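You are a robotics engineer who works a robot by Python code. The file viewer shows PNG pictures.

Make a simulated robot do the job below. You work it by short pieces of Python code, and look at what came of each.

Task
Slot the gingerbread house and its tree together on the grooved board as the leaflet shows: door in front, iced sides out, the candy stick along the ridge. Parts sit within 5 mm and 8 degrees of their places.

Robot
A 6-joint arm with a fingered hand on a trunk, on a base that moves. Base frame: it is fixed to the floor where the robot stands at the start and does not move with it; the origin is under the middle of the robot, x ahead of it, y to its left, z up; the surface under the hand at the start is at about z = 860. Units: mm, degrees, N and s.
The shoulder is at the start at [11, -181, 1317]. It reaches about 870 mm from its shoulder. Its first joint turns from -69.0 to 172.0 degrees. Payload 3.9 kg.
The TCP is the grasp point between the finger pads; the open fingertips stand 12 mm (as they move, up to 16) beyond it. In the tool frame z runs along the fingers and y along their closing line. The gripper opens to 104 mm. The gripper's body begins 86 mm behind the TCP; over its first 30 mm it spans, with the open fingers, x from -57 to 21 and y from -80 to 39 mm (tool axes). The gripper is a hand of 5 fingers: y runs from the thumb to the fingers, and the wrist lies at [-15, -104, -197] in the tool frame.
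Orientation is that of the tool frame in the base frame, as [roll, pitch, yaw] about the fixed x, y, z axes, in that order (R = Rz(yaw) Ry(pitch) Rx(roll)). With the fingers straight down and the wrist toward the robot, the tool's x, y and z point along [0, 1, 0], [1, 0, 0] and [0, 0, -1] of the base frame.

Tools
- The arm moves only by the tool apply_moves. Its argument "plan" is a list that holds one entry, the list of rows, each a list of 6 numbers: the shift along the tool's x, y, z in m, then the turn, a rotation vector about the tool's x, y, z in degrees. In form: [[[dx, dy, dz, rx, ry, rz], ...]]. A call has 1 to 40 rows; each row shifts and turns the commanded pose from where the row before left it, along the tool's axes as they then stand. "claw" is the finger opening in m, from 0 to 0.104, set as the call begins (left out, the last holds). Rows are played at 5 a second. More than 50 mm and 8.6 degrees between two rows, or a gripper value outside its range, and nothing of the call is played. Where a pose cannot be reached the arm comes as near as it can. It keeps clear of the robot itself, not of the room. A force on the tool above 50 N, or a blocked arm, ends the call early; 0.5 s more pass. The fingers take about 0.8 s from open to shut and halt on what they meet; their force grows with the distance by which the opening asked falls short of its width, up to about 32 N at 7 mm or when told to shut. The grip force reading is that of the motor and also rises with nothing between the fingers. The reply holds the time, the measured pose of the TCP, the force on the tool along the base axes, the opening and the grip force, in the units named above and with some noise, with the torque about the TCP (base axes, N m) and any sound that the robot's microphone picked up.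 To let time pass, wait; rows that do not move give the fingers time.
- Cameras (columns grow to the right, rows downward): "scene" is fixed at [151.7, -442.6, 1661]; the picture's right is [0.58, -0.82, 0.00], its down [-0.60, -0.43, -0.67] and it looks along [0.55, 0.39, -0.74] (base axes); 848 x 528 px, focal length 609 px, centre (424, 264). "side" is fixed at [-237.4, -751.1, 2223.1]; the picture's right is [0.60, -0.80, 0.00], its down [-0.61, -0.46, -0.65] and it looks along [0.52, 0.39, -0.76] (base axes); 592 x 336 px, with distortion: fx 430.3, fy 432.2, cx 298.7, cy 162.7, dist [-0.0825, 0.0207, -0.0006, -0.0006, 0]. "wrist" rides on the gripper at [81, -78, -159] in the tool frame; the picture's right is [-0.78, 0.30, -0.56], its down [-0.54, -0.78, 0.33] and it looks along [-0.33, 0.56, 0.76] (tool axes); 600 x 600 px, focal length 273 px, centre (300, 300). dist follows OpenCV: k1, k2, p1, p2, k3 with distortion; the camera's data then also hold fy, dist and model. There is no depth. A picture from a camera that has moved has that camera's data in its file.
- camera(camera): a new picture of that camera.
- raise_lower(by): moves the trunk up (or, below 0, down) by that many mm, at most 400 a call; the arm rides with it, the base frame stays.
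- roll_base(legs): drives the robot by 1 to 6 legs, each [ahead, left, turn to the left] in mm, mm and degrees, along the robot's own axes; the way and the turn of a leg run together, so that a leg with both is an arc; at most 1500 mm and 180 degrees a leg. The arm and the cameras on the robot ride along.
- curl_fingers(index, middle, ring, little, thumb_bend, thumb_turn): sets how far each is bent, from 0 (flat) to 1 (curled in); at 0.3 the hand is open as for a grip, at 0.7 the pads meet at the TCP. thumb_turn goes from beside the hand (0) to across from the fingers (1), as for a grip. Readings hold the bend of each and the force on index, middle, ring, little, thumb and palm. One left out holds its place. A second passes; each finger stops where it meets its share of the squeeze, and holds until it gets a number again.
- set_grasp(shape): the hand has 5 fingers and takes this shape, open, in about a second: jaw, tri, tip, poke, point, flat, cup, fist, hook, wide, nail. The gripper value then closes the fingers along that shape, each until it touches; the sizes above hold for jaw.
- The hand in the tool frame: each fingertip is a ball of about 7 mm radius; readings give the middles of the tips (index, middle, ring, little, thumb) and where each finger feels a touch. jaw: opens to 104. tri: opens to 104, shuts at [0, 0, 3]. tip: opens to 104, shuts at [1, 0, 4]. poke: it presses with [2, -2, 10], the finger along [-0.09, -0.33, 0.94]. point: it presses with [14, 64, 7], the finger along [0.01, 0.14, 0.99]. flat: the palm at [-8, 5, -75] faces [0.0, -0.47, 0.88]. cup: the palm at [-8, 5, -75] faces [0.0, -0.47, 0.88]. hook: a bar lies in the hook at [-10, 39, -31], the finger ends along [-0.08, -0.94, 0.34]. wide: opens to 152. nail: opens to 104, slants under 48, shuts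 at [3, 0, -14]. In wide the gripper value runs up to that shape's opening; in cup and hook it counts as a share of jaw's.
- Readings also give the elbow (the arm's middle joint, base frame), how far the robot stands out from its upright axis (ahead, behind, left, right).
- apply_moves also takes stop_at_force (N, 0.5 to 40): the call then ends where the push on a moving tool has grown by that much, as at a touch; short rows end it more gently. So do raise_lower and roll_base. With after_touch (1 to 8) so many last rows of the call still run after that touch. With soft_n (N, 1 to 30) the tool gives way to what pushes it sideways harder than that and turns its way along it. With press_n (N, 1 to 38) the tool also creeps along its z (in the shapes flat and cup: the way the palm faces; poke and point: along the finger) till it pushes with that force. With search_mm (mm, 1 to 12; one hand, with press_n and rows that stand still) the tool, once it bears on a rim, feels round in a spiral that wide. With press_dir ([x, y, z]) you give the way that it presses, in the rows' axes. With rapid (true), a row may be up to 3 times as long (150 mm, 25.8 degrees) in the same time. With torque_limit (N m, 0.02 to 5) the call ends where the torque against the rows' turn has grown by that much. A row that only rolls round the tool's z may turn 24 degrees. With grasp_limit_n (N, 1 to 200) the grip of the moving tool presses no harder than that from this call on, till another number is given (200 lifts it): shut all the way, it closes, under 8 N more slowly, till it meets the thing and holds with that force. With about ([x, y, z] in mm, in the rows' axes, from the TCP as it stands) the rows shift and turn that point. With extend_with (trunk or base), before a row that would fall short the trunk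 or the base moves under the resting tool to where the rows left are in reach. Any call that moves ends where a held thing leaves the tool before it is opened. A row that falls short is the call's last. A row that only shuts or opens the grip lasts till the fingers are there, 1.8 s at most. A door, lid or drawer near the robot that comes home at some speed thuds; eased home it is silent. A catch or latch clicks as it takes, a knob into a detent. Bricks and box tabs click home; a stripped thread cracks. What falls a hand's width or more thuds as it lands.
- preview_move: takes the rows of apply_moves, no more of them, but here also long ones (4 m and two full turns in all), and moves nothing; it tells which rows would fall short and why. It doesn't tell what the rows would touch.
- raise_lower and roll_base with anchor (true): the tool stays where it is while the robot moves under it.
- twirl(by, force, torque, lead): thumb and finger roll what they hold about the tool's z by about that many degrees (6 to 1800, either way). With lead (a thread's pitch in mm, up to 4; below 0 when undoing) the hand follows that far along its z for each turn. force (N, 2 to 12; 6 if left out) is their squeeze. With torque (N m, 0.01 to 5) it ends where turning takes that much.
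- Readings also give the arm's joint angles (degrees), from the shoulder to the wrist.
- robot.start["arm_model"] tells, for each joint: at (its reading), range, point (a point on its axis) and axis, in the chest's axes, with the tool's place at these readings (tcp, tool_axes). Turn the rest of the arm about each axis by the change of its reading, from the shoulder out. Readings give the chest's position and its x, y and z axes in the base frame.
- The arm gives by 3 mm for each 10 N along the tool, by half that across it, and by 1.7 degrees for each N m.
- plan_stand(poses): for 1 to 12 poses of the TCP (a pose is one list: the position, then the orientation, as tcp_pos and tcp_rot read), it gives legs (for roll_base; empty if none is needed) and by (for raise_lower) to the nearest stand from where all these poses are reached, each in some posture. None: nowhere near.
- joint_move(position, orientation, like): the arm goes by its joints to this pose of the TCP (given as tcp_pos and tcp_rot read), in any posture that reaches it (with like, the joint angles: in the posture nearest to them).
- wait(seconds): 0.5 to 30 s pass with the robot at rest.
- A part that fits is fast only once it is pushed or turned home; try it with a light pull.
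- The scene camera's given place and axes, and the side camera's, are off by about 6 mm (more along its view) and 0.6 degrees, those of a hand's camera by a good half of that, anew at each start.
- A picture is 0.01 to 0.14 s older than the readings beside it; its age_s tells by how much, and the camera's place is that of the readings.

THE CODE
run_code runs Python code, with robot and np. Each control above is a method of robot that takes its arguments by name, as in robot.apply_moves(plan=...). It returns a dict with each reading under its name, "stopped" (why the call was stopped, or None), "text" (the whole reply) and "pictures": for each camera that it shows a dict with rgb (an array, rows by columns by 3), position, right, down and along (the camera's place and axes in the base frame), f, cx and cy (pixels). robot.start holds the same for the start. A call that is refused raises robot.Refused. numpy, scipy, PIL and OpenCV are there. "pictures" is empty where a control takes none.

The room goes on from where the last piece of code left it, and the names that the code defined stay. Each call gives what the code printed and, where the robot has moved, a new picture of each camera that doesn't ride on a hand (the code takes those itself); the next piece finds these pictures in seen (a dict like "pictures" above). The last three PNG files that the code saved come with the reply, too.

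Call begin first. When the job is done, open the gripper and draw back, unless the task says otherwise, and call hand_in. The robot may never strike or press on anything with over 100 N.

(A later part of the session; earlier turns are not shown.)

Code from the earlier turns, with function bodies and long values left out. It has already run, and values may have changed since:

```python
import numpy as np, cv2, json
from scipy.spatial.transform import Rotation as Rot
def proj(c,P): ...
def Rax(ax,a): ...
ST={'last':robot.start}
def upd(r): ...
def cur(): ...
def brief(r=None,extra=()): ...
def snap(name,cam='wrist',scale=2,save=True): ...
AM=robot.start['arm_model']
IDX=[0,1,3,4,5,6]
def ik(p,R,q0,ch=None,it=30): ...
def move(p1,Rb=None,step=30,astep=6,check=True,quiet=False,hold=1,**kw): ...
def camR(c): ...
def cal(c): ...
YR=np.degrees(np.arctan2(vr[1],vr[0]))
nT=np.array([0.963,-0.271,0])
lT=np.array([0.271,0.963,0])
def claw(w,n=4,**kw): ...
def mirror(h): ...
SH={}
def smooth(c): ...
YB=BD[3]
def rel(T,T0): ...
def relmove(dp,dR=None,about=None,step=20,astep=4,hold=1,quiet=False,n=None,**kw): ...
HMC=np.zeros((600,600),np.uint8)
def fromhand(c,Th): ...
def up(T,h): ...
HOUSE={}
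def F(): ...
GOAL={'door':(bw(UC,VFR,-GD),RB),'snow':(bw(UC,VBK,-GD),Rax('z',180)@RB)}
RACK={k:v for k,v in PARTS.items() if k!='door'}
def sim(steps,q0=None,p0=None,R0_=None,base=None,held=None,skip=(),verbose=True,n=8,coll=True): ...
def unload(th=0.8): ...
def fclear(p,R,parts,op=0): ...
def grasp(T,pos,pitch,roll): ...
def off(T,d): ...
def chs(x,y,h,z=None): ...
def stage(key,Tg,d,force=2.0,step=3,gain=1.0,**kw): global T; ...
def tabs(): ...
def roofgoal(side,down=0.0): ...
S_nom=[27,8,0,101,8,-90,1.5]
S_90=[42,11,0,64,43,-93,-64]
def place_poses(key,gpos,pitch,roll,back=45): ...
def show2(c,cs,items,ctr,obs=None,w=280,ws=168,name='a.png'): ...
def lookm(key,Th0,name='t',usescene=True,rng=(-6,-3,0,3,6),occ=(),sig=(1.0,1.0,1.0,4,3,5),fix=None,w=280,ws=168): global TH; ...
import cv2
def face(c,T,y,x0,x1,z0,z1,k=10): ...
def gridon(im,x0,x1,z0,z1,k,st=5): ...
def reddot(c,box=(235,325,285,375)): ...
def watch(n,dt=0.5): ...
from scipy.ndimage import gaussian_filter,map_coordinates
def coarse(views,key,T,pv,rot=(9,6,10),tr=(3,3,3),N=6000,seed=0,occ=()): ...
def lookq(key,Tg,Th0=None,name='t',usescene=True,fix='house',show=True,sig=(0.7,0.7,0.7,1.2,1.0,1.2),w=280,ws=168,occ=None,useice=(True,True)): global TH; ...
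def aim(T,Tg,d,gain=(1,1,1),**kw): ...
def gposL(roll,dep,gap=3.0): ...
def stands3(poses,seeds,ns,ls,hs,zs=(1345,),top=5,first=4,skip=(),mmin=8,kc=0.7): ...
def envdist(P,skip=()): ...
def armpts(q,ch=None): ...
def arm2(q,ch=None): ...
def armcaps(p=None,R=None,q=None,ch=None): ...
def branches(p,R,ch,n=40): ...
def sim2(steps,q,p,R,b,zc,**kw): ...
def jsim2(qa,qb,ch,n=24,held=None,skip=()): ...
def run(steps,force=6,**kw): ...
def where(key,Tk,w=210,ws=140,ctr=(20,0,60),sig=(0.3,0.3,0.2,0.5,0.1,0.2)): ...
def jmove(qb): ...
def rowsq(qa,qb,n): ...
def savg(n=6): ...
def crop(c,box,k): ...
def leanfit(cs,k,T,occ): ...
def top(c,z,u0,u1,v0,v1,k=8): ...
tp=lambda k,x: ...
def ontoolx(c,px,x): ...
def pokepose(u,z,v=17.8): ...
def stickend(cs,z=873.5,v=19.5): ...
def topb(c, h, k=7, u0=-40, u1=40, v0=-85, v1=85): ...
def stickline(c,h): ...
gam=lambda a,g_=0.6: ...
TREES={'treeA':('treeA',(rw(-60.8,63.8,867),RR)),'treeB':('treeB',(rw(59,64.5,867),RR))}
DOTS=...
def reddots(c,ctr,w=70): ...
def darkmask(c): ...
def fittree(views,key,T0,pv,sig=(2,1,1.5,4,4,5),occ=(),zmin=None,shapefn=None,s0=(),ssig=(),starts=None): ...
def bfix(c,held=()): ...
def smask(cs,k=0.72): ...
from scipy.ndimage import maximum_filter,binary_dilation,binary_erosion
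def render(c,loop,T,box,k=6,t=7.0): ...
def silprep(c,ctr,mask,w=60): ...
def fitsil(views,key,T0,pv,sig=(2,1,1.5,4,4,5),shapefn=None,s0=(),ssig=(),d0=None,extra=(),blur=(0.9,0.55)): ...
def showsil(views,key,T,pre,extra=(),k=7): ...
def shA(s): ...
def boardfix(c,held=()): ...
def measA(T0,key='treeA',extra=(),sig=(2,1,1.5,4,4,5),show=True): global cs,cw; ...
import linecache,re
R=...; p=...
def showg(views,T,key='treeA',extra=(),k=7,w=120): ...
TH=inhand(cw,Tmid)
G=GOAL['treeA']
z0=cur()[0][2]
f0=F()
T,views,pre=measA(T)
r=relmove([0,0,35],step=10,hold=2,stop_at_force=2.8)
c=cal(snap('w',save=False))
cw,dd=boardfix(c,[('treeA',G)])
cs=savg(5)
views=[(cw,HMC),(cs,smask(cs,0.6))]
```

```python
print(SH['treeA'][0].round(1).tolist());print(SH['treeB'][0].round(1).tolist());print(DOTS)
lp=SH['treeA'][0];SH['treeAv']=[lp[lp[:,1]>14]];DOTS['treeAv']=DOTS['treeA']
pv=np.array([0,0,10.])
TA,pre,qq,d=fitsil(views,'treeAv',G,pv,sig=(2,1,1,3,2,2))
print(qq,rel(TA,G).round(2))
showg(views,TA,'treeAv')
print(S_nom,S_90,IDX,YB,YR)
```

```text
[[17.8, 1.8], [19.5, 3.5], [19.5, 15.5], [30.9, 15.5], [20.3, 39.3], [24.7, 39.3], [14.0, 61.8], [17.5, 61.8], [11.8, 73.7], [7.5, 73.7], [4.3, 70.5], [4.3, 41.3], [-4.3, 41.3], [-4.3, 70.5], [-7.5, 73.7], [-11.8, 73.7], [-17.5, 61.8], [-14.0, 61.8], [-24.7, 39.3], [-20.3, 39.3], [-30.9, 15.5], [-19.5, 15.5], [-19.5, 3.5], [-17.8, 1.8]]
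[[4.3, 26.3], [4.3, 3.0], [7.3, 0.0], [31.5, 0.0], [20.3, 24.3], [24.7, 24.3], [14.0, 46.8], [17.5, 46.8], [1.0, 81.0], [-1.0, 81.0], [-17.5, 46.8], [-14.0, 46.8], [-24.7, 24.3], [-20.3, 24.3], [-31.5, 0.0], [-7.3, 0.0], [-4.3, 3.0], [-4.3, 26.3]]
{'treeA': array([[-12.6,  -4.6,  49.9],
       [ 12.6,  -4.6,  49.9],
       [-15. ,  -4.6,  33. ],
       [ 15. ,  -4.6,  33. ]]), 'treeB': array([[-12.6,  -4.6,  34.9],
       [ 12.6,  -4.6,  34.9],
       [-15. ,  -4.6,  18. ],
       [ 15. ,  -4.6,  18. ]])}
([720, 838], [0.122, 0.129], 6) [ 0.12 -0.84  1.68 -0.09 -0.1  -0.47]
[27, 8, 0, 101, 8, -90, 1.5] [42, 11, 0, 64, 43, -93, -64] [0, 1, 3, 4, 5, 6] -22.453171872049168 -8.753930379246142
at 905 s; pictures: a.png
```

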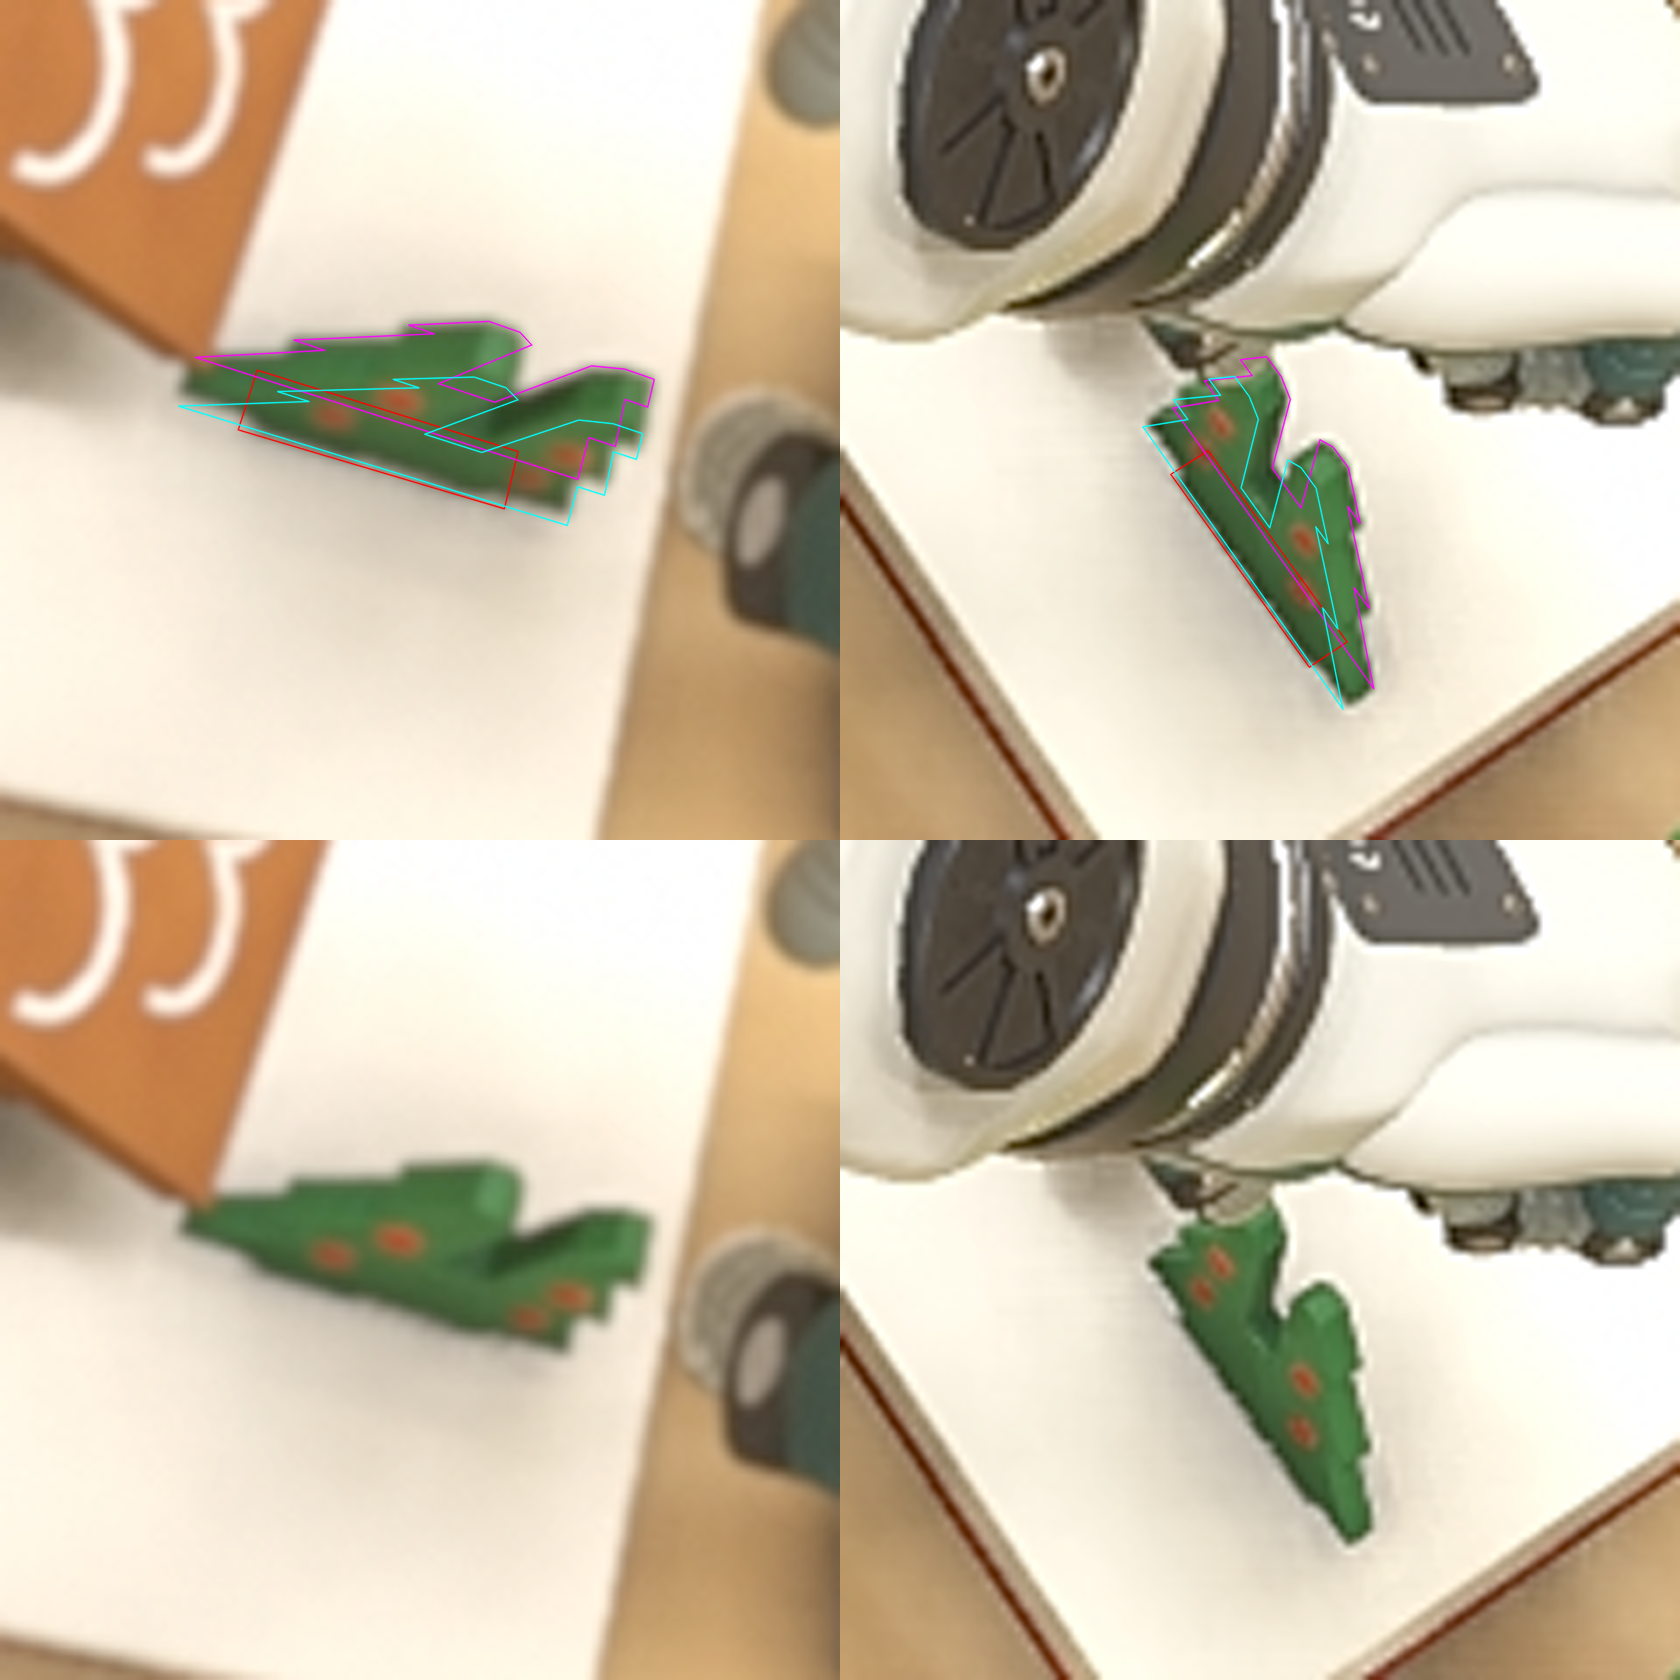

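```python
print(TREES.keys(),RACK.keys(),HOUSE.keys())
TREES['treeA']=('treeAv',TA);HOUSE_TA=TA
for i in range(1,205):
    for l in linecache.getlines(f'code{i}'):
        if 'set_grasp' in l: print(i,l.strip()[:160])
p,R=cur();print(sim([('m',p+[0,0,90],R)]))
r=move(p+[0,0,90],stop_at_force=4)
r=upd(robot.set_grasp(shape='tip'));print(r['text'])
for w in (24,7,0):
    r=claw(w,5,grasp_limit_n=8);print(w,[l for l in r['text'].split('\n') if 'tip' in l.lower()],r.keys() if w==0 else '')
c=snap('w')
```

```text
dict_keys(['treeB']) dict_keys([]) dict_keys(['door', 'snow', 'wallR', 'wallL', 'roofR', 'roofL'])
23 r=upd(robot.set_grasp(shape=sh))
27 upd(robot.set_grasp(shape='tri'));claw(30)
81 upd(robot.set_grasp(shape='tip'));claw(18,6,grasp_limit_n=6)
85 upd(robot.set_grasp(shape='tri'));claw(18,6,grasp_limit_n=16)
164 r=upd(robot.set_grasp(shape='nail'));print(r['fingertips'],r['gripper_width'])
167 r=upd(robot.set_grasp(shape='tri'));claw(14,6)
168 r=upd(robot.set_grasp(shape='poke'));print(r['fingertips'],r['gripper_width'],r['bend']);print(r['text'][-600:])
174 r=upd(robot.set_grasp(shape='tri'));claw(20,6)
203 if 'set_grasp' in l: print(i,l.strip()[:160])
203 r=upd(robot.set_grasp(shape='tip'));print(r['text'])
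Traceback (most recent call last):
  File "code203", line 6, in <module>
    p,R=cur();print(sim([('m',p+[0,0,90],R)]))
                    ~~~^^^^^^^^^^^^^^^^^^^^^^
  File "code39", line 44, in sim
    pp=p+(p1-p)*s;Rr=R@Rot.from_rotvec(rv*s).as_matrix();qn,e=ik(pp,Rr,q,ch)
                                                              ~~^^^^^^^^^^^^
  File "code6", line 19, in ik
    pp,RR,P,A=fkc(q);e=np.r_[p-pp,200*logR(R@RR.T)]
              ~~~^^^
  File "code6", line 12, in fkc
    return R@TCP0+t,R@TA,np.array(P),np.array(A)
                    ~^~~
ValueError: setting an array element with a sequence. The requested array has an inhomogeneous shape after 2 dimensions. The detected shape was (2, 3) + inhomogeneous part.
at 905 s; pictures: none, as the robot has not moved
```

```python
TREE_A=TA
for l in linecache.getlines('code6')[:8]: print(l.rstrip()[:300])
import types,builtins,dis
used=set()
def names_(co):
    for ins in dis.get_instructions(co):
        if ins.opname=='LOAD_GLOBAL': yield ins.argval
    for k in co.co_consts:
        if isinstance(k,types.CodeType): yield from names_(k)
UB={}
for n,f_ in list(globals().items()):
    if isinstance(f_,types.FunctionType) and f_.__code__.co_filename.startswith('code'):
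        for g_ in names_(f_.__code__):
            if g_ in globals() and not callable(globals()[g_]) and not isinstance(globals()[g_],types.ModuleType): UB.setdefault(g_,set()).add(n)
print({k:(list(v)[:3]) for k,v in sorted(UB.items())})
```

```text
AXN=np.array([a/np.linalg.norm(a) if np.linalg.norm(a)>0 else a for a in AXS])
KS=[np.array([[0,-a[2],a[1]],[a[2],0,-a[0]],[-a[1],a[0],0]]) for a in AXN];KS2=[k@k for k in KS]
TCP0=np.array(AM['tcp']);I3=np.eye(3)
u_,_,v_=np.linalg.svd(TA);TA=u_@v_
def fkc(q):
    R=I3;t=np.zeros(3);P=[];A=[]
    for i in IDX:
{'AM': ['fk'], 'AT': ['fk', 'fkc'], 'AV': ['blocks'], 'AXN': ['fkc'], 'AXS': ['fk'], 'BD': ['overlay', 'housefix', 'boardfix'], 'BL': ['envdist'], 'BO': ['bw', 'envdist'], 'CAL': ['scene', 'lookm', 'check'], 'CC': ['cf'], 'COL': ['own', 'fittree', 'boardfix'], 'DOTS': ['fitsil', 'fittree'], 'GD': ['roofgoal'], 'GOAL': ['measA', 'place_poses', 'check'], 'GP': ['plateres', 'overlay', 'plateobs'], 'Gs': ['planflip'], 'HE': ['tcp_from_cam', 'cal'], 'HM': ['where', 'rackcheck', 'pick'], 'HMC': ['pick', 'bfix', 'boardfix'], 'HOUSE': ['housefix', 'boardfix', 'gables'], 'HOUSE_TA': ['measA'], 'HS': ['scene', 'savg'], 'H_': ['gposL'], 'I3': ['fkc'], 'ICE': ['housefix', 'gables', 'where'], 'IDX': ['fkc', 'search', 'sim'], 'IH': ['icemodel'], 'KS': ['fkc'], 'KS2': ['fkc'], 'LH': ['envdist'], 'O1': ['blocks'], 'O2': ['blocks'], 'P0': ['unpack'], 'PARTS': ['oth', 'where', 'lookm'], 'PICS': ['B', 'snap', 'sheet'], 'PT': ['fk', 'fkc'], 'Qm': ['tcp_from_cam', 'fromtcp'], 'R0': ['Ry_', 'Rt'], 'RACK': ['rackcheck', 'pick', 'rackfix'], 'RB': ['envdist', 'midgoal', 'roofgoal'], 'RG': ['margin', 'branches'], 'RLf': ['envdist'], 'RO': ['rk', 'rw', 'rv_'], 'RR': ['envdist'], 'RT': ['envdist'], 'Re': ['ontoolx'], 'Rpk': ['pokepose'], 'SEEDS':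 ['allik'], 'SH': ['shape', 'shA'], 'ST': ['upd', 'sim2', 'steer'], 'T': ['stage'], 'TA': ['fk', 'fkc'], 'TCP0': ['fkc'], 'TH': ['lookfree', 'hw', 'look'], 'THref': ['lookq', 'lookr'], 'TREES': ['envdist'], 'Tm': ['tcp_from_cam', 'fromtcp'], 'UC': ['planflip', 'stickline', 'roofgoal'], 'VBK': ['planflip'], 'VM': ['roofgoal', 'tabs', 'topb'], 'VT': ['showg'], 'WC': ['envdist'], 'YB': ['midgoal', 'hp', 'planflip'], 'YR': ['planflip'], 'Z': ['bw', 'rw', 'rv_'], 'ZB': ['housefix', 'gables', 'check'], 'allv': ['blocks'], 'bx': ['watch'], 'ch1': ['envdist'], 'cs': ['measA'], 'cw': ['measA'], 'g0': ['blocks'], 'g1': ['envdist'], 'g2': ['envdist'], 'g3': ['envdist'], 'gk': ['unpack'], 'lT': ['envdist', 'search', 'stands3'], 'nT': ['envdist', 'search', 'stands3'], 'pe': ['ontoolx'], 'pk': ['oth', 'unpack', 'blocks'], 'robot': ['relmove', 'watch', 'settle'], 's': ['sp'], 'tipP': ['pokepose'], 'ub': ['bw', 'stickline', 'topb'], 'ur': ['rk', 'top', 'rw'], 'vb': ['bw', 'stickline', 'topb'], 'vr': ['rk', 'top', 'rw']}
at 905 s; pictures: none, as the robot has not moved
```

```python
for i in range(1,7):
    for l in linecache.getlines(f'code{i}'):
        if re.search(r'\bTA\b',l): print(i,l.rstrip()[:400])
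print(AM['tool_axes'])
```

```text
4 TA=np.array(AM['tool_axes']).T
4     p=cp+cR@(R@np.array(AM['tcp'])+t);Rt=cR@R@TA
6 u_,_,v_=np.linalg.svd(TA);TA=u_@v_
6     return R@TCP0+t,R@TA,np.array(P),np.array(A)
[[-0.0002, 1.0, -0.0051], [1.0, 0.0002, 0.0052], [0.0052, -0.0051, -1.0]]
at 905 s; pictures: none, as the robot has not moved
```

```python
u_,_,v_=np.linalg.svd(np.array(AM['tool_axes']).T);TA=u_@v_
p,R=cur();print(ik(p,R,np.array(ST['last']['joint angles'],float),chs(*ST['last']['robot x, y, heading'],ST['last']['chest position'][2])),ST['last']['joint angles'])
res_=sim([('m',p+[0,0,90],R)]);assert res_[0]>5
r=move(p+[0,0,90],stop_at_force=4)
r=upd(robot.set_grasp(shape='tip'));print(r['fingertips'])
for w in (24,7,0):
    r=claw(w,5,grasp_limit_n=8);print(w,r['gripper_width'],r['fingertips'],r['bend'])
r=claw(7,5)
c=snap('w')
```

```text
(array([ 24.9 ,  40.87,   0.  ,  74.15,  14.54, -71.3 ,  37.06]), np.float64(8.00810061024335e-05)) [24.4, 40.9, 0.0, 75.6, 14.3, -72.2, 37.6]
m [ 477. -356. 1092.] q [30, 45, 80, 18, -83, 35] margin 32 clear (41.1, 'decor', 5)
t 910.0 pos [478.0, -354.0, 1090.1] rot [178.5, 0.3, 58.1] F [0.5, -0.4, -0.1] M [0.0, 0.01, -0.01] w 28.6 g 0.1 ff [0.0, 0.1, 0.0, 0.0, 0.1, 0.0] stop None ('joint angles', [30.8, 44.8, 0.0, 81.9, 17.6, -84.1, 35.8])
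[[0.9, 58.7, 2.3], [-9.0, -3.0, -44.3], [-25.2, -7.9, -54.7], [-36.0, -8.6, -61.6], [0.0, -58.2, 1.4]]
24 25.1 [[1.7, 18.8, 3.4], [-8.9, -3.9, -47.4], [-25.2, -7.9, -54.7], [-36.0, -8.6, -61.6], [-0.7, -19.5, 2.0]] [0.6, 0.93, 0.95, 0.96, 0.6, 1.0]
7 9.0 [[0.5, 10.1, 3.8], [-8.9, -3.9, -47.4], [-25.2, -7.9, -54.7], [-36.0, -8.6, -61.6], [-0.1, -11.8, 3.1]] [0.68, 0.93, 0.95, 0.96, 0.66, 1.0]
0 0.1 [[2.0, 3.8, 3.8], [-9.5, -2.8, -58.2], [-25.0, -5.9, -64.8], [-36.5, -7.7, -69.9], [-0.2, -6.1, 3.0]] [0.7, 1.0, 1.0, 1.0, 0.7, 1.0]
at 919 s; pictures: scene, side, w.png
```

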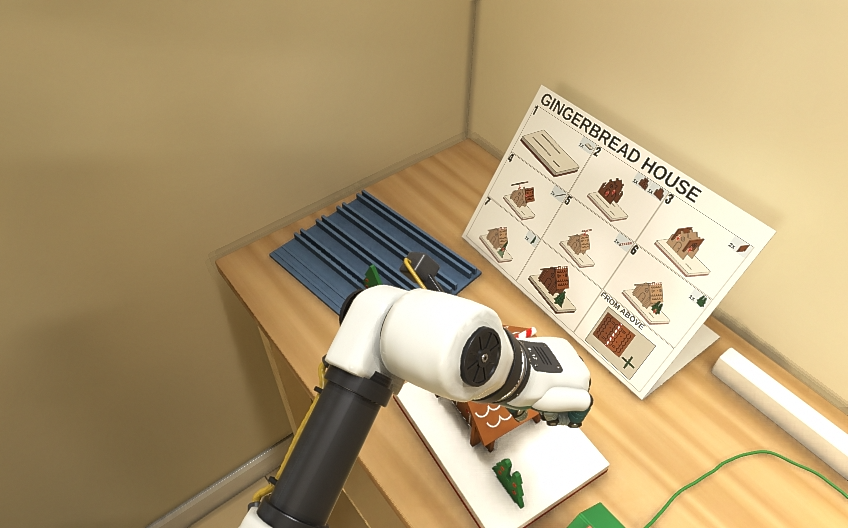

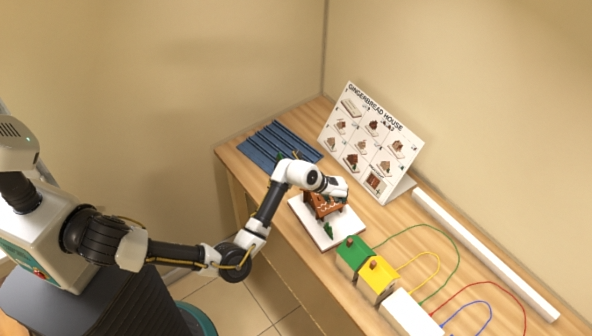

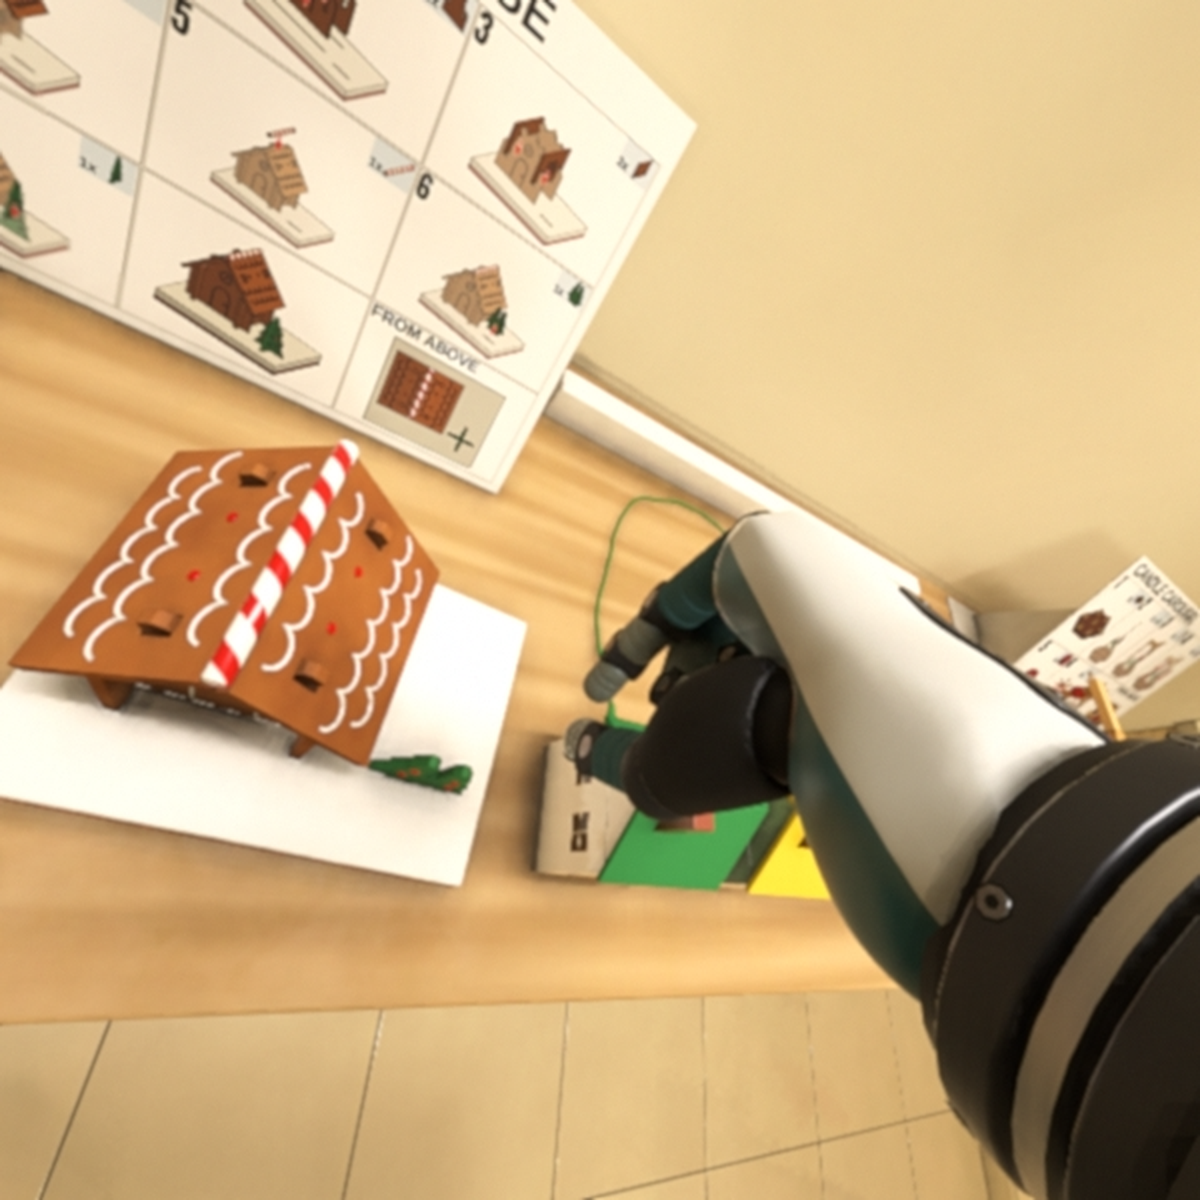

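```python
TB0=TREES['treeB'][1];GB=GOAL['treeB']
print(TB0[0],Rot.from_matrix(TB0[1]).as_euler('xyz',degrees=True),GB[0],Rot.from_matrix(GB[1]).as_euler('xyz',degrees=True))
pk_=grasp(TB0,[0,0,73],0,0);pl_=grasp(GB,[0,0,73],0,0)
print(pk_[0],Rot.from_matrix(pk_[1]).as_euler('xyz',degrees=True),pl_[0],Rot.from_matrix(pl_[1]).as_euler('xyz',degrees=True))
print(fclear(*pl_,HOUSE),fclear(*pl_,HOUSE,24))
b=np.array(ST['last']['robot x, y, heading']);print(b,np.r_[b[:2],0]@nT,np.r_[b[:2],0]@lT)
import time;t0=time.time()
posesP=[(pk_[0]+[0,0,h],pk_[1]) for h in (0,70,150)]
resP=stands3(posesP,[S_nom],range(-160,-40,30),range(0,111,35),range(15,50,8),first=5,kc=1,top=8);print(time.time()-t0)
posesL=[(pl_[0]+[0,0,h],pl_[1]) for h in (0,70,140)]
resL=stands3(posesL,[S_90,[24,65,0,66,87,-81,-53]],range(-160,-40,30),range(-100,111,50),range(0,50,10),first=5,kc=1,top=8);print(time.time()-t0)
```

```text
[630.72  -7.15 867.  ] [  0.     0.   -98.75] [ 475.67 -352.83  882.95] [  0.     0.   -22.45]
[630.72  -7.15 940.  ] [180.     0.    81.25] [ 475.67 -352.83  955.95] [180.     0.   157.55]
(25.6, 'roofR', 2) (18.3, 'roofR', 2)
[-165.6   93.3   14.8] -184.75709999999998 44.970299999999995
(35, 36, (35.4, 'treeBR', 5), (-160, 0), (-154, 43, 31), 1345, [48, 14, 38, -10, -55, 34])
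(35, 35, (35.4, 'treeBR', 5), (-160, 70), (-135, 111, 23), 1345, [47, 12, 41, -7, -55, 27])
(34, 34, (35.4, 'treeBR', 5), (-160, 105), (-126, 144, 23), 1345, [43, 15, 48, -3, -58, 24])
(33, 33, (35.4, 'treeBR', 5), (-160, 35), (-145, 77, 31), 1345, [43, 18, 47, -5, -59, 32])
(31, 31, (35.4, 'treeBR', 5), (-160, 0), (-154, 43, 39), 1345, [38, 24, 52, -2, -62, 37])
(31, 31, (35.4, 'treeBR', 5), (-160, 70), (-135, 111, 31), 1345, [38, 21, 54, 0, -61, 30])
(31, 31, (35.4, 'treeBR', 5), (-130, 35), (-116, 69, 23), 1345, [44, 7, 48, -12, -60, 30])
(30, 30, (35.4, 'treeBR', 5), (-160, 105), (-126, 144, 15), 1345, [53, 6, 31, -10, -50, 23])
2.8627591133117676
(30, 30, (31.9, 'decor', 8), (-100, -50), (-110, -21, 20), 1345, [17, 54, 72, 83, -79, -62])
(30, 30, (31.9, 'decor', 8), (-70, -100), (-95, -77, 20), 1345, [11, 52, 86, 80, -75, -52])
(25, 25, (31.9, 'decor', 8), (-100, -100), (-123, -69, 20), 1345, [20, 47, 76, 76, -80, -57])
(22, 22, (31.9, 'decor', 8), (-160, -100), (-181, -53, 30), 1345, [21, 57, 59, 85, -76, -66])
(20, 20, (31.9, 'decor', 8), (-130, -50), (-139, -13, 20), 1345, [29, 48, 59, 76, -84, -69])
(20, 20, (31.9, 'decor', 8), (-130, 0), (-125, 35, 20), 1345, [30, 52, 52, 79, -85, -76])
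(20, 20, (31.9, 'decor', 8), (-100, 0), (-96, 27, 20), 1345, [15, 59, 67, 90, -78, -69])
(19, 19, (31.9, 'decor', 8), (-130, -100), (-152, -61, 20), 1345, [30, 43, 63, 70, -84, -64])
5.176907539367676
at 919 s; pictures: none, as the robot has not moved
```

```python
def slerp(Ra,Rb,s): return Ra@Rot.from_rotvec(s*Rot.from_matrix(Ra.T@Rb).as_rotvec()).as_matrix()
hi0=pk_[0]+[0,0,160];hi1=pl_[0]+[0,0,145]
poses=[(pk_[0]+[0,0,h],pk_[1]) for h in (0,80,160)]+[(hi0+(hi1-hi0)*s,slerp(pk_[1],pl_[1],s)) for s in (0.25,0.5,0.75,1)]+[(pl_[0]+[0,0,h],pl_[1]) for h in (70,0)]
t0=time.time()
resJ=stands3(poses,[S_nom],range(-175,-60,15),range(-120,41,20),range(15,46,5),first=6,kc=1,top=8);print(time.time()-t0)
for r_ in resJ[:3]:
    print(r_[4]);print(np.array(r_[7])[:,IDX].round().astype(int))
```

```text
(24, 24, (31.9, 'decor', 8), (-115, 0), (-111, 31, 20), 1345, [49, 0, 40, -19, -56, 33])
(23, 23, (31.9, 'decor', 8), (-115, 20), (-105, 50, 20), 1345, [46, 2, 45, -16, -59, 31])
(22, 22, (31.9, 'decor', 8), (-115, -20), (-116, 12, 20), 1345, [52, 0, 32, -21, -54, 36])
(21, 21, (31.9, 'decor', 8), (-115, 40), (-100, 70, 20), 1345, [43, 4, 50, -14, -61, 29])
(21, 21, (31.9, 'decor', 8), (-100, -20), (-102, 8, 20), 1345, [48, -1, 41, -21, -58, 35])
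(20, 20, (31.9, 'decor', 8), (-145, -20), (-145, 20, 25), 1345, [56, 5, 24, -18, -49, 37])
(20, 20, (31.9, 'decor', 8), (-130, 0), (-125, 35, 20), 1345, [53, 1, 30, -19, -52, 34])
(20, 20, (31.9, 'decor', 8), (-100, 0), (-96, 27, 20), 1345, [45, 0, 47, -19, -60, 33])
14.721917390823364
(-111, 31, 20)
[[ 49   1  40 -19 -57  34]
 [ 51   1  53 -17 -71  29]
 [ 56   1  58 -16 -81  26]
 [ 44  16  82  10 -89   5]
 [ 34  37  92  43 -89  -7]
 [ 25  59  89  76 -82 -27]
 [ 25  68  74  95 -90 -58]
 [ 21  63  70  91 -85 -65]
 [ 22  56  61  85 -83 -73]]
(-105, 50, 20)
[[ 46   3  46 -17 -59  31]
 [ 48   3  57 -15 -72  27]
 [ 54   3  63 -14 -83  24]
 [ 43  19  84  13 -90   6]
 [ 32  41  93  47 -87  -6]
 [ 23  63  88  80 -79 -29]
 [ 24  70  71  97 -90 -61]
 [ 21  65  67  93 -85 -67]
 [ 23  57  58  86 -83 -76]]
(-116, 12, 20)
[[ 53  -1  33 -22 -54  37]
 [ 53  -1  48 -19 -68  31]
 [ 58  -1  54 -18 -79  27]
 [ 46  13  79   7 -88   5]
 [ 37  33  91  39 -90  -7]
 [ 28  55  89  71 -84 -26]
 [ 26  66  76  93 -90 -55]
 [ 22  61  72  89 -85 -62]
 [ 22  54  64  84 -82 -70]]
at 919 s; pictures: none, as the robot has not moved
```

```python
claw(24,5)
hov=pk_[0]+[0,0,50]
steps=[('b',-111,31,20,'tr'),('m',np.array([560,-200,1100.]),pk_[1]),('m',hi0,pk_[1]),('m',hov,pk_[1])]
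res_=sim(steps);print(res_[:2])
assert res_[0]>8 and res_[1][0]>15
ok=run(steps,force=5)
c=snap('w')
```

```text
b [ 570. -356. 1090.] q [30, 44, 81, 17, -84, 35] margin 31 clear (68.4, 'decor', 3)
m [ 560. -200. 1100.] q [34, 28, 92, 11, -93, 23] margin 22 clear (74.5, 'roofRH', 2)
m [ 631.   -7. 1100.] q [55, 0, 58, -16, -80, 25] margin 22 clear (104.9, 'roofLH', 3)
m [631.  -7. 990.] q [49, 0, 49, -17, -65, 30] margin 24 clear (32.3, 'treeBR', 2)
(np.float64(21.71938698978103), (32.3, 'treeBR', 2))
t 922.4 pos [568.5, -357.8, 1088.8] rot [178.5, 0.3, 63.1] F [-0.6, -0.2, -1.1] M [0.01, -0.02, 0.0] w 22.8 g 0.1 ff [0.0, 0.0, 0.1, 0.0, 0.0, 0.0] stop None ('robot x, y, heading', [-110.4, 32.6, 19.8]) ('joint angles', [30.8, 44.8, 0.0, 81.8, 17.6, -84.1, 35.7]) ('elbow', [179.4, -307.0, 1156.2])
t 929.2 pos [560.1, -200.3, 1101.0] rot [-179.6, 0.0, 81.2] F [0.5, 0.4, 1.2] M [-0.03, 0.0, 0.02] w 22.8 g 0.0 ff [0.0, 0.0, 0.1, 0.1, 0.0, 0.0] stop None ('joint angles', [35.6, 27.9, 0.0, 92.0, 11.3, -93.9, 23.1])
t 938.1 pos [630.4, -4.8, 1100.3] rot [179.7, -0.1, 81.2] F [-0.3, 0.6, 0.1] M [0.01, 0.0, -0.02] w 22.8 g 0.1 ff [0.1, 0.1, 0.0, 0.0, 0.0, 0.1] stop None ('joint angles', [55.7, 0.6, 0.0, 59.4, -16.4, -81.4, 25.5])
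t 943.0 pos [631.9, -8.7, 989.5] rot [179.7, -0.1, 81.2] F [-0.1, -0.4, -0.3] M [0.0, -0.03, 0.03] w 22.8 g 0.1 ff [0.0, 0.0, 0.0, 0.0, 0.1, 0.0] stop None ('joint angles', [49.3, 0.9, 0.0, 50.0, -17.3, -66.2, 30.1])
at 943 s; pictures: scene, side, w.png
```

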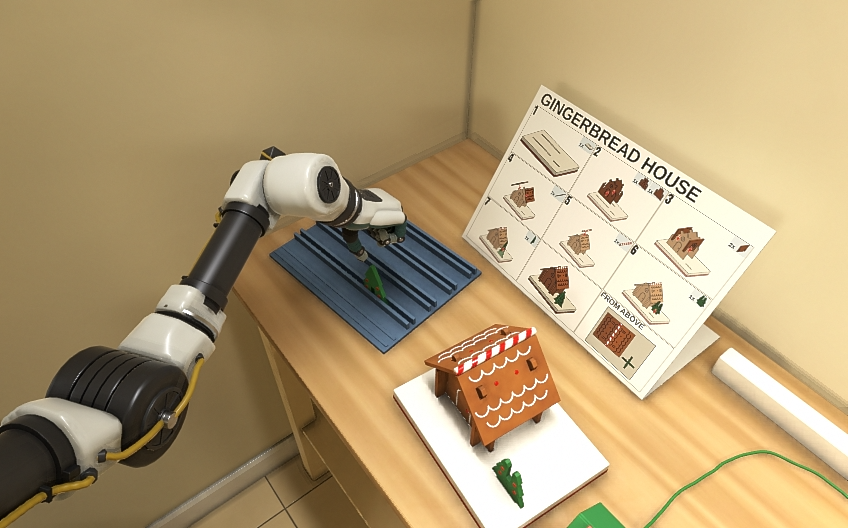

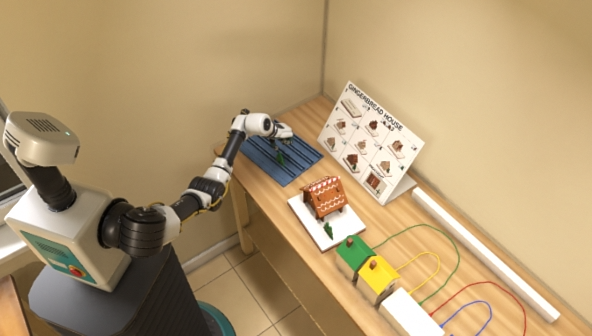

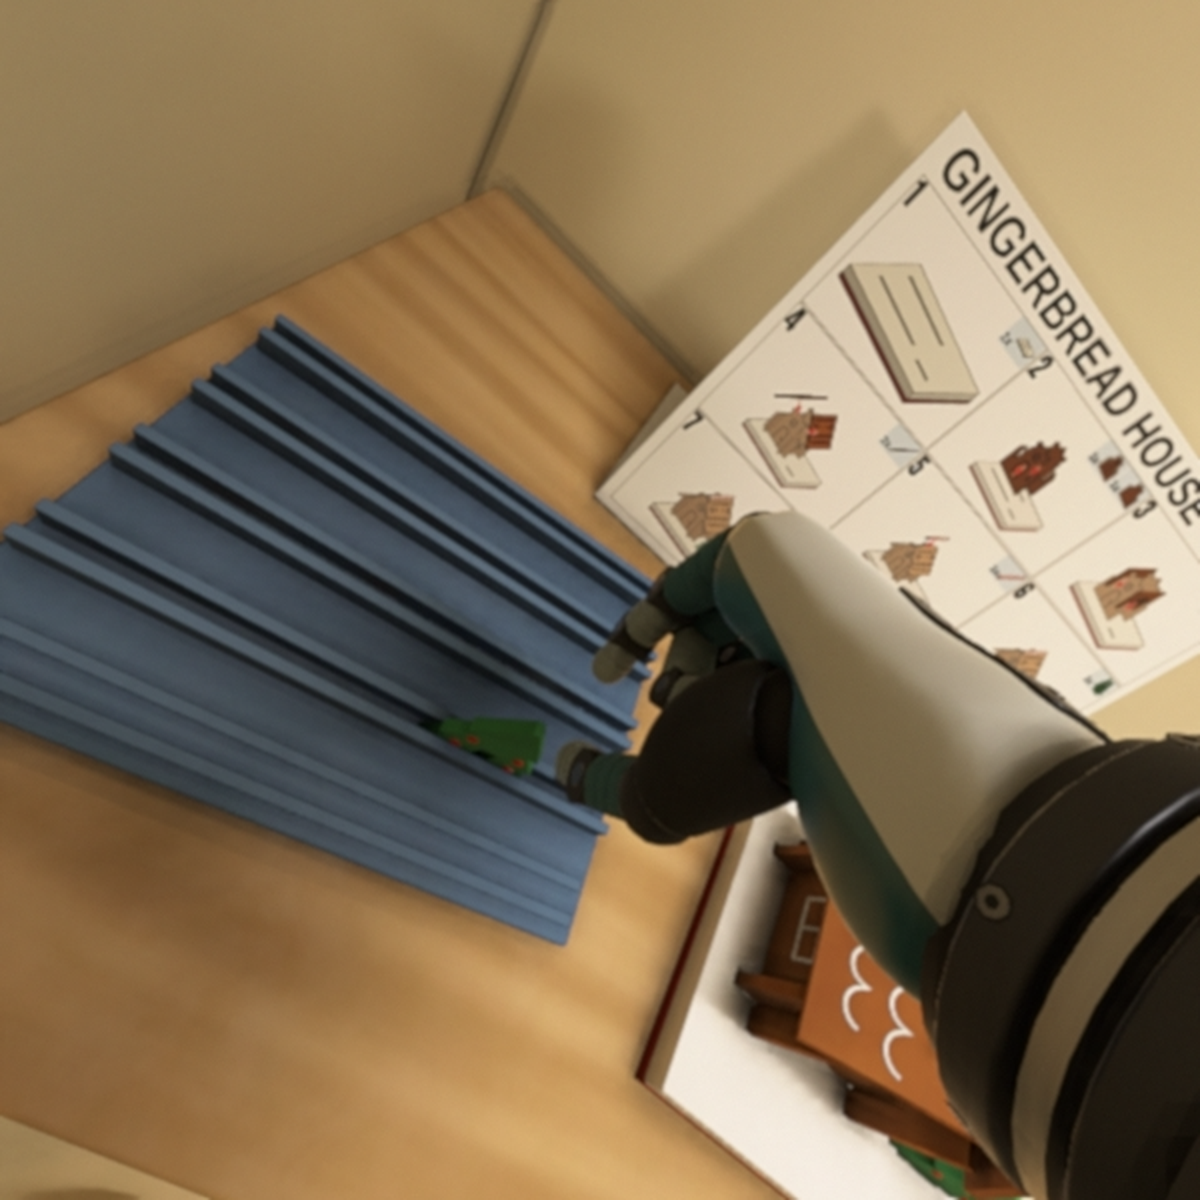

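```python
def wavg(n=4):
    cs_=[snap('w',save=False) for i in range(n)];c=dict(cs_[-1]);c['rgb']=np.mean([x['rgb'].astype(float) for x in cs_],0).round().astype(np.uint8)
    c['position']=np.mean([x['position'] for x in cs_],0);Rm=Rot.from_matrix(np.array([camR(x) for x in cs_])).mean().as_matrix();c['right'],c['down'],c['along']=Rm.T
    smooth(c);return cal(c)
cw=wavg();cs=savg(8);views=[(cw,HMC),(cs,smask(cs,0.6))]
showg(views,TB0,'treeB',k=10,w=84)
```

```text
at 943 s; pictures: a.png
```

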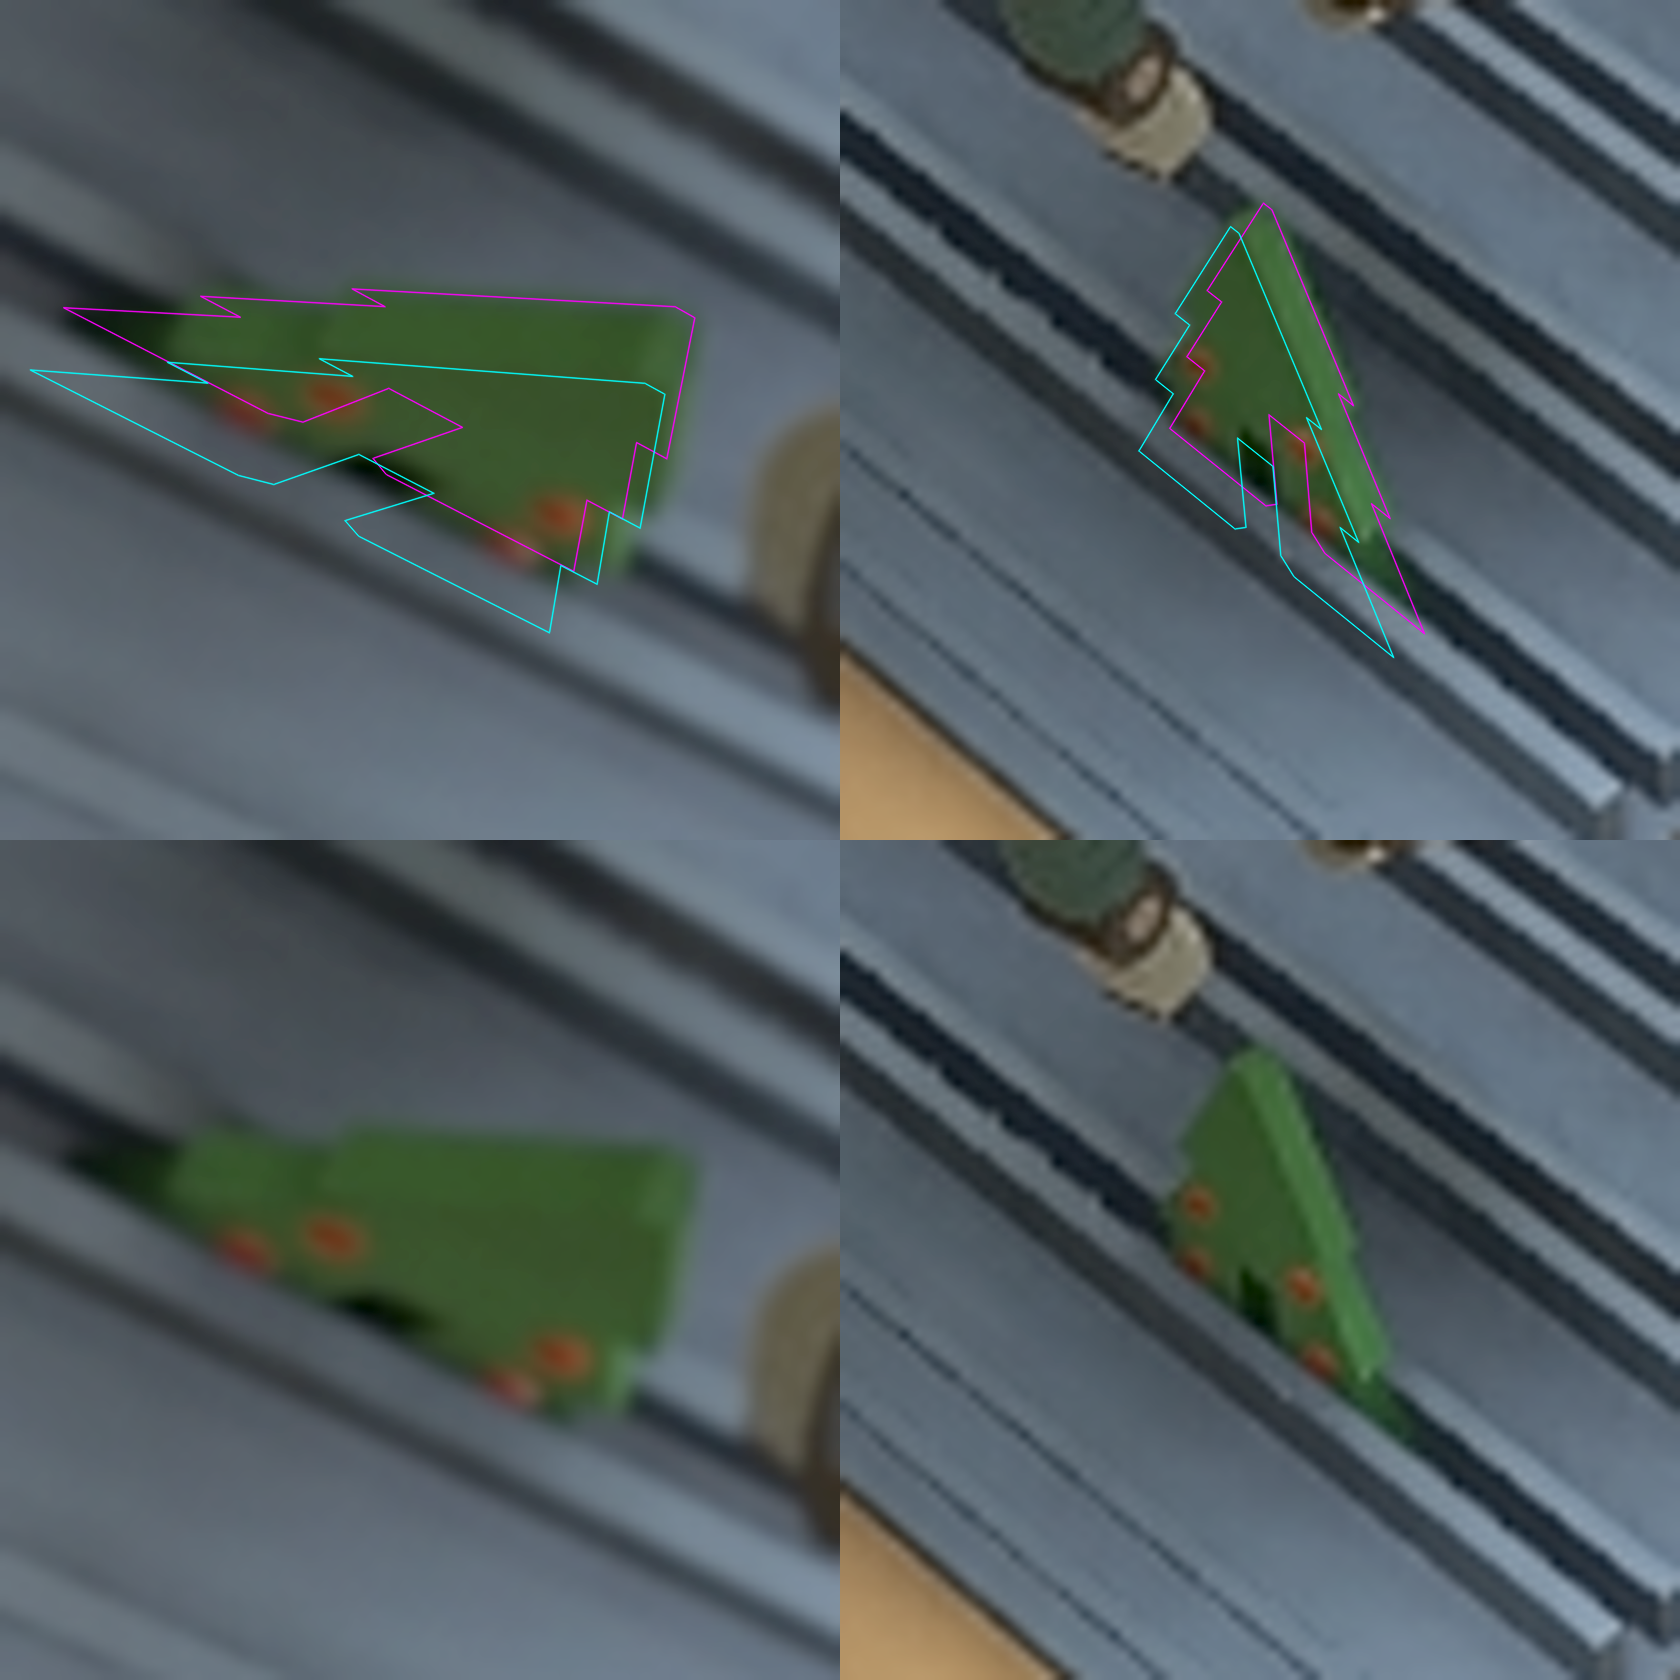

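```python
silprep_w=silprep
def silprep_b(c,ctr,mask,w=60):
    uv=proj(c,ctr)[0];H,W=c['rgb'].shape[:2];box=(int(max(uv[0]-w,0)),int(max(uv[1]-w,0)),int(min(uv[0]+w,W)),int(min(uv[1]+w,H)))
    a=c['rgb'][box[1]:box[3],box[0]:box[2]].astype(float);s_=a[...,1]*0.9-a[...,2]
    grn=(a[...,1]>1.3*a[...,0])&(a[...,1]>1.6*a[...,2])&(a[...,1]>35);wh=(a[...,2]>1.1*a[...,1])&(a[...,2]>40)
    wh=binary_erosion(wh);ge=binary_erosion(grn)
    bg=gaussian_filter(s_*wh,1.5)/(gaussian_filter(wh*1.,1.5)+1e-9);fg=gaussian_filter(s_*ge,1.5)/(gaussian_filter(ge*1.,1.5)+1e-9)
    ok=binary_dilation(grn,np.ones((3,3)),3)&binary_dilation(wh,np.ones((3,3)),4)&(mask[box[1]:box[3],box[0]:box[2]]==0)&(fg>bg+25)
    return box,np.clip((s_-bg)/np.maximum(fg-bg,1),0,1),ok
def lowmask(c,m,T):
    m=m.copy();X=np.array([[-60,-3.5,25],[60,-3.5,25],[60,-30,0],[-60,-30,0]],float)
    cv2.fillPoly(m,[proj(c,T[0]+X@T[1].T).astype(np.int32)],1)
    for sx in (-1,1):
        X=np.array([[sx*21,5,20],[sx*21,-5,20],[sx*60,-5,0],[sx*60,5,0]],float);cv2.fillConvexPoly(m,cv2.convexHull(proj(c,T[0]+X@T[1].T).astype(np.int32)),1)
    return m
def shB(s):
    SH['treeB']=[mirror([(4.3,26.3),(4.3,3),(7.3,0),(31.2,0),(20.3,24.3),(24.7,24.3),(14,46.8),(s[2],46.8),(s[1],s[0])])]
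shB([80,2.5,17.5]);print(SH['treeB'][0].round(1).tolist())
silprep=silprep_b
vb_=[(c_,lowmask(c_,m_,TB0)) for c_,m_ in views]
TB,pre,qq,d=fitsil(vb_,'treeB',TB0,np.array([0,0,10.]),sig=(3,2,1.0,4,0.7,1.5),shapefn=shB,s0=[80,2.5,17.5],ssig=[2,1,0.7])
silprep=silprep_w
print(qq,d.round(2),rel(TB,TB0).round(2));showsil(vb_,'treeB',TB,pre)
```

```text
[[4.3, 26.3], [4.3, 3.0], [7.3, 0.0], [31.2, 0.0], [20.3, 24.3], [24.7, 24.3], [14.0, 46.8], [17.5, 46.8], [2.5, 80.0], [-2.5, 80.0], [-17.5, 46.8], [-14.0, 46.8], [-24.7, 24.3], [-20.3, 24.3], [-31.2, 0.0], [-7.3, 0.0], [-4.3, 3.0], [-4.3, 26.3]]
([286, 205], [0.069, 0.099], 4) [ 0.48  0.52  1.2   0.6  -0.14  0.01 -0.56 -0.98  0.34] [ 0.5   0.63  1.2   0.6  -0.14  0.01]
at 943 s; pictures: a.png
```

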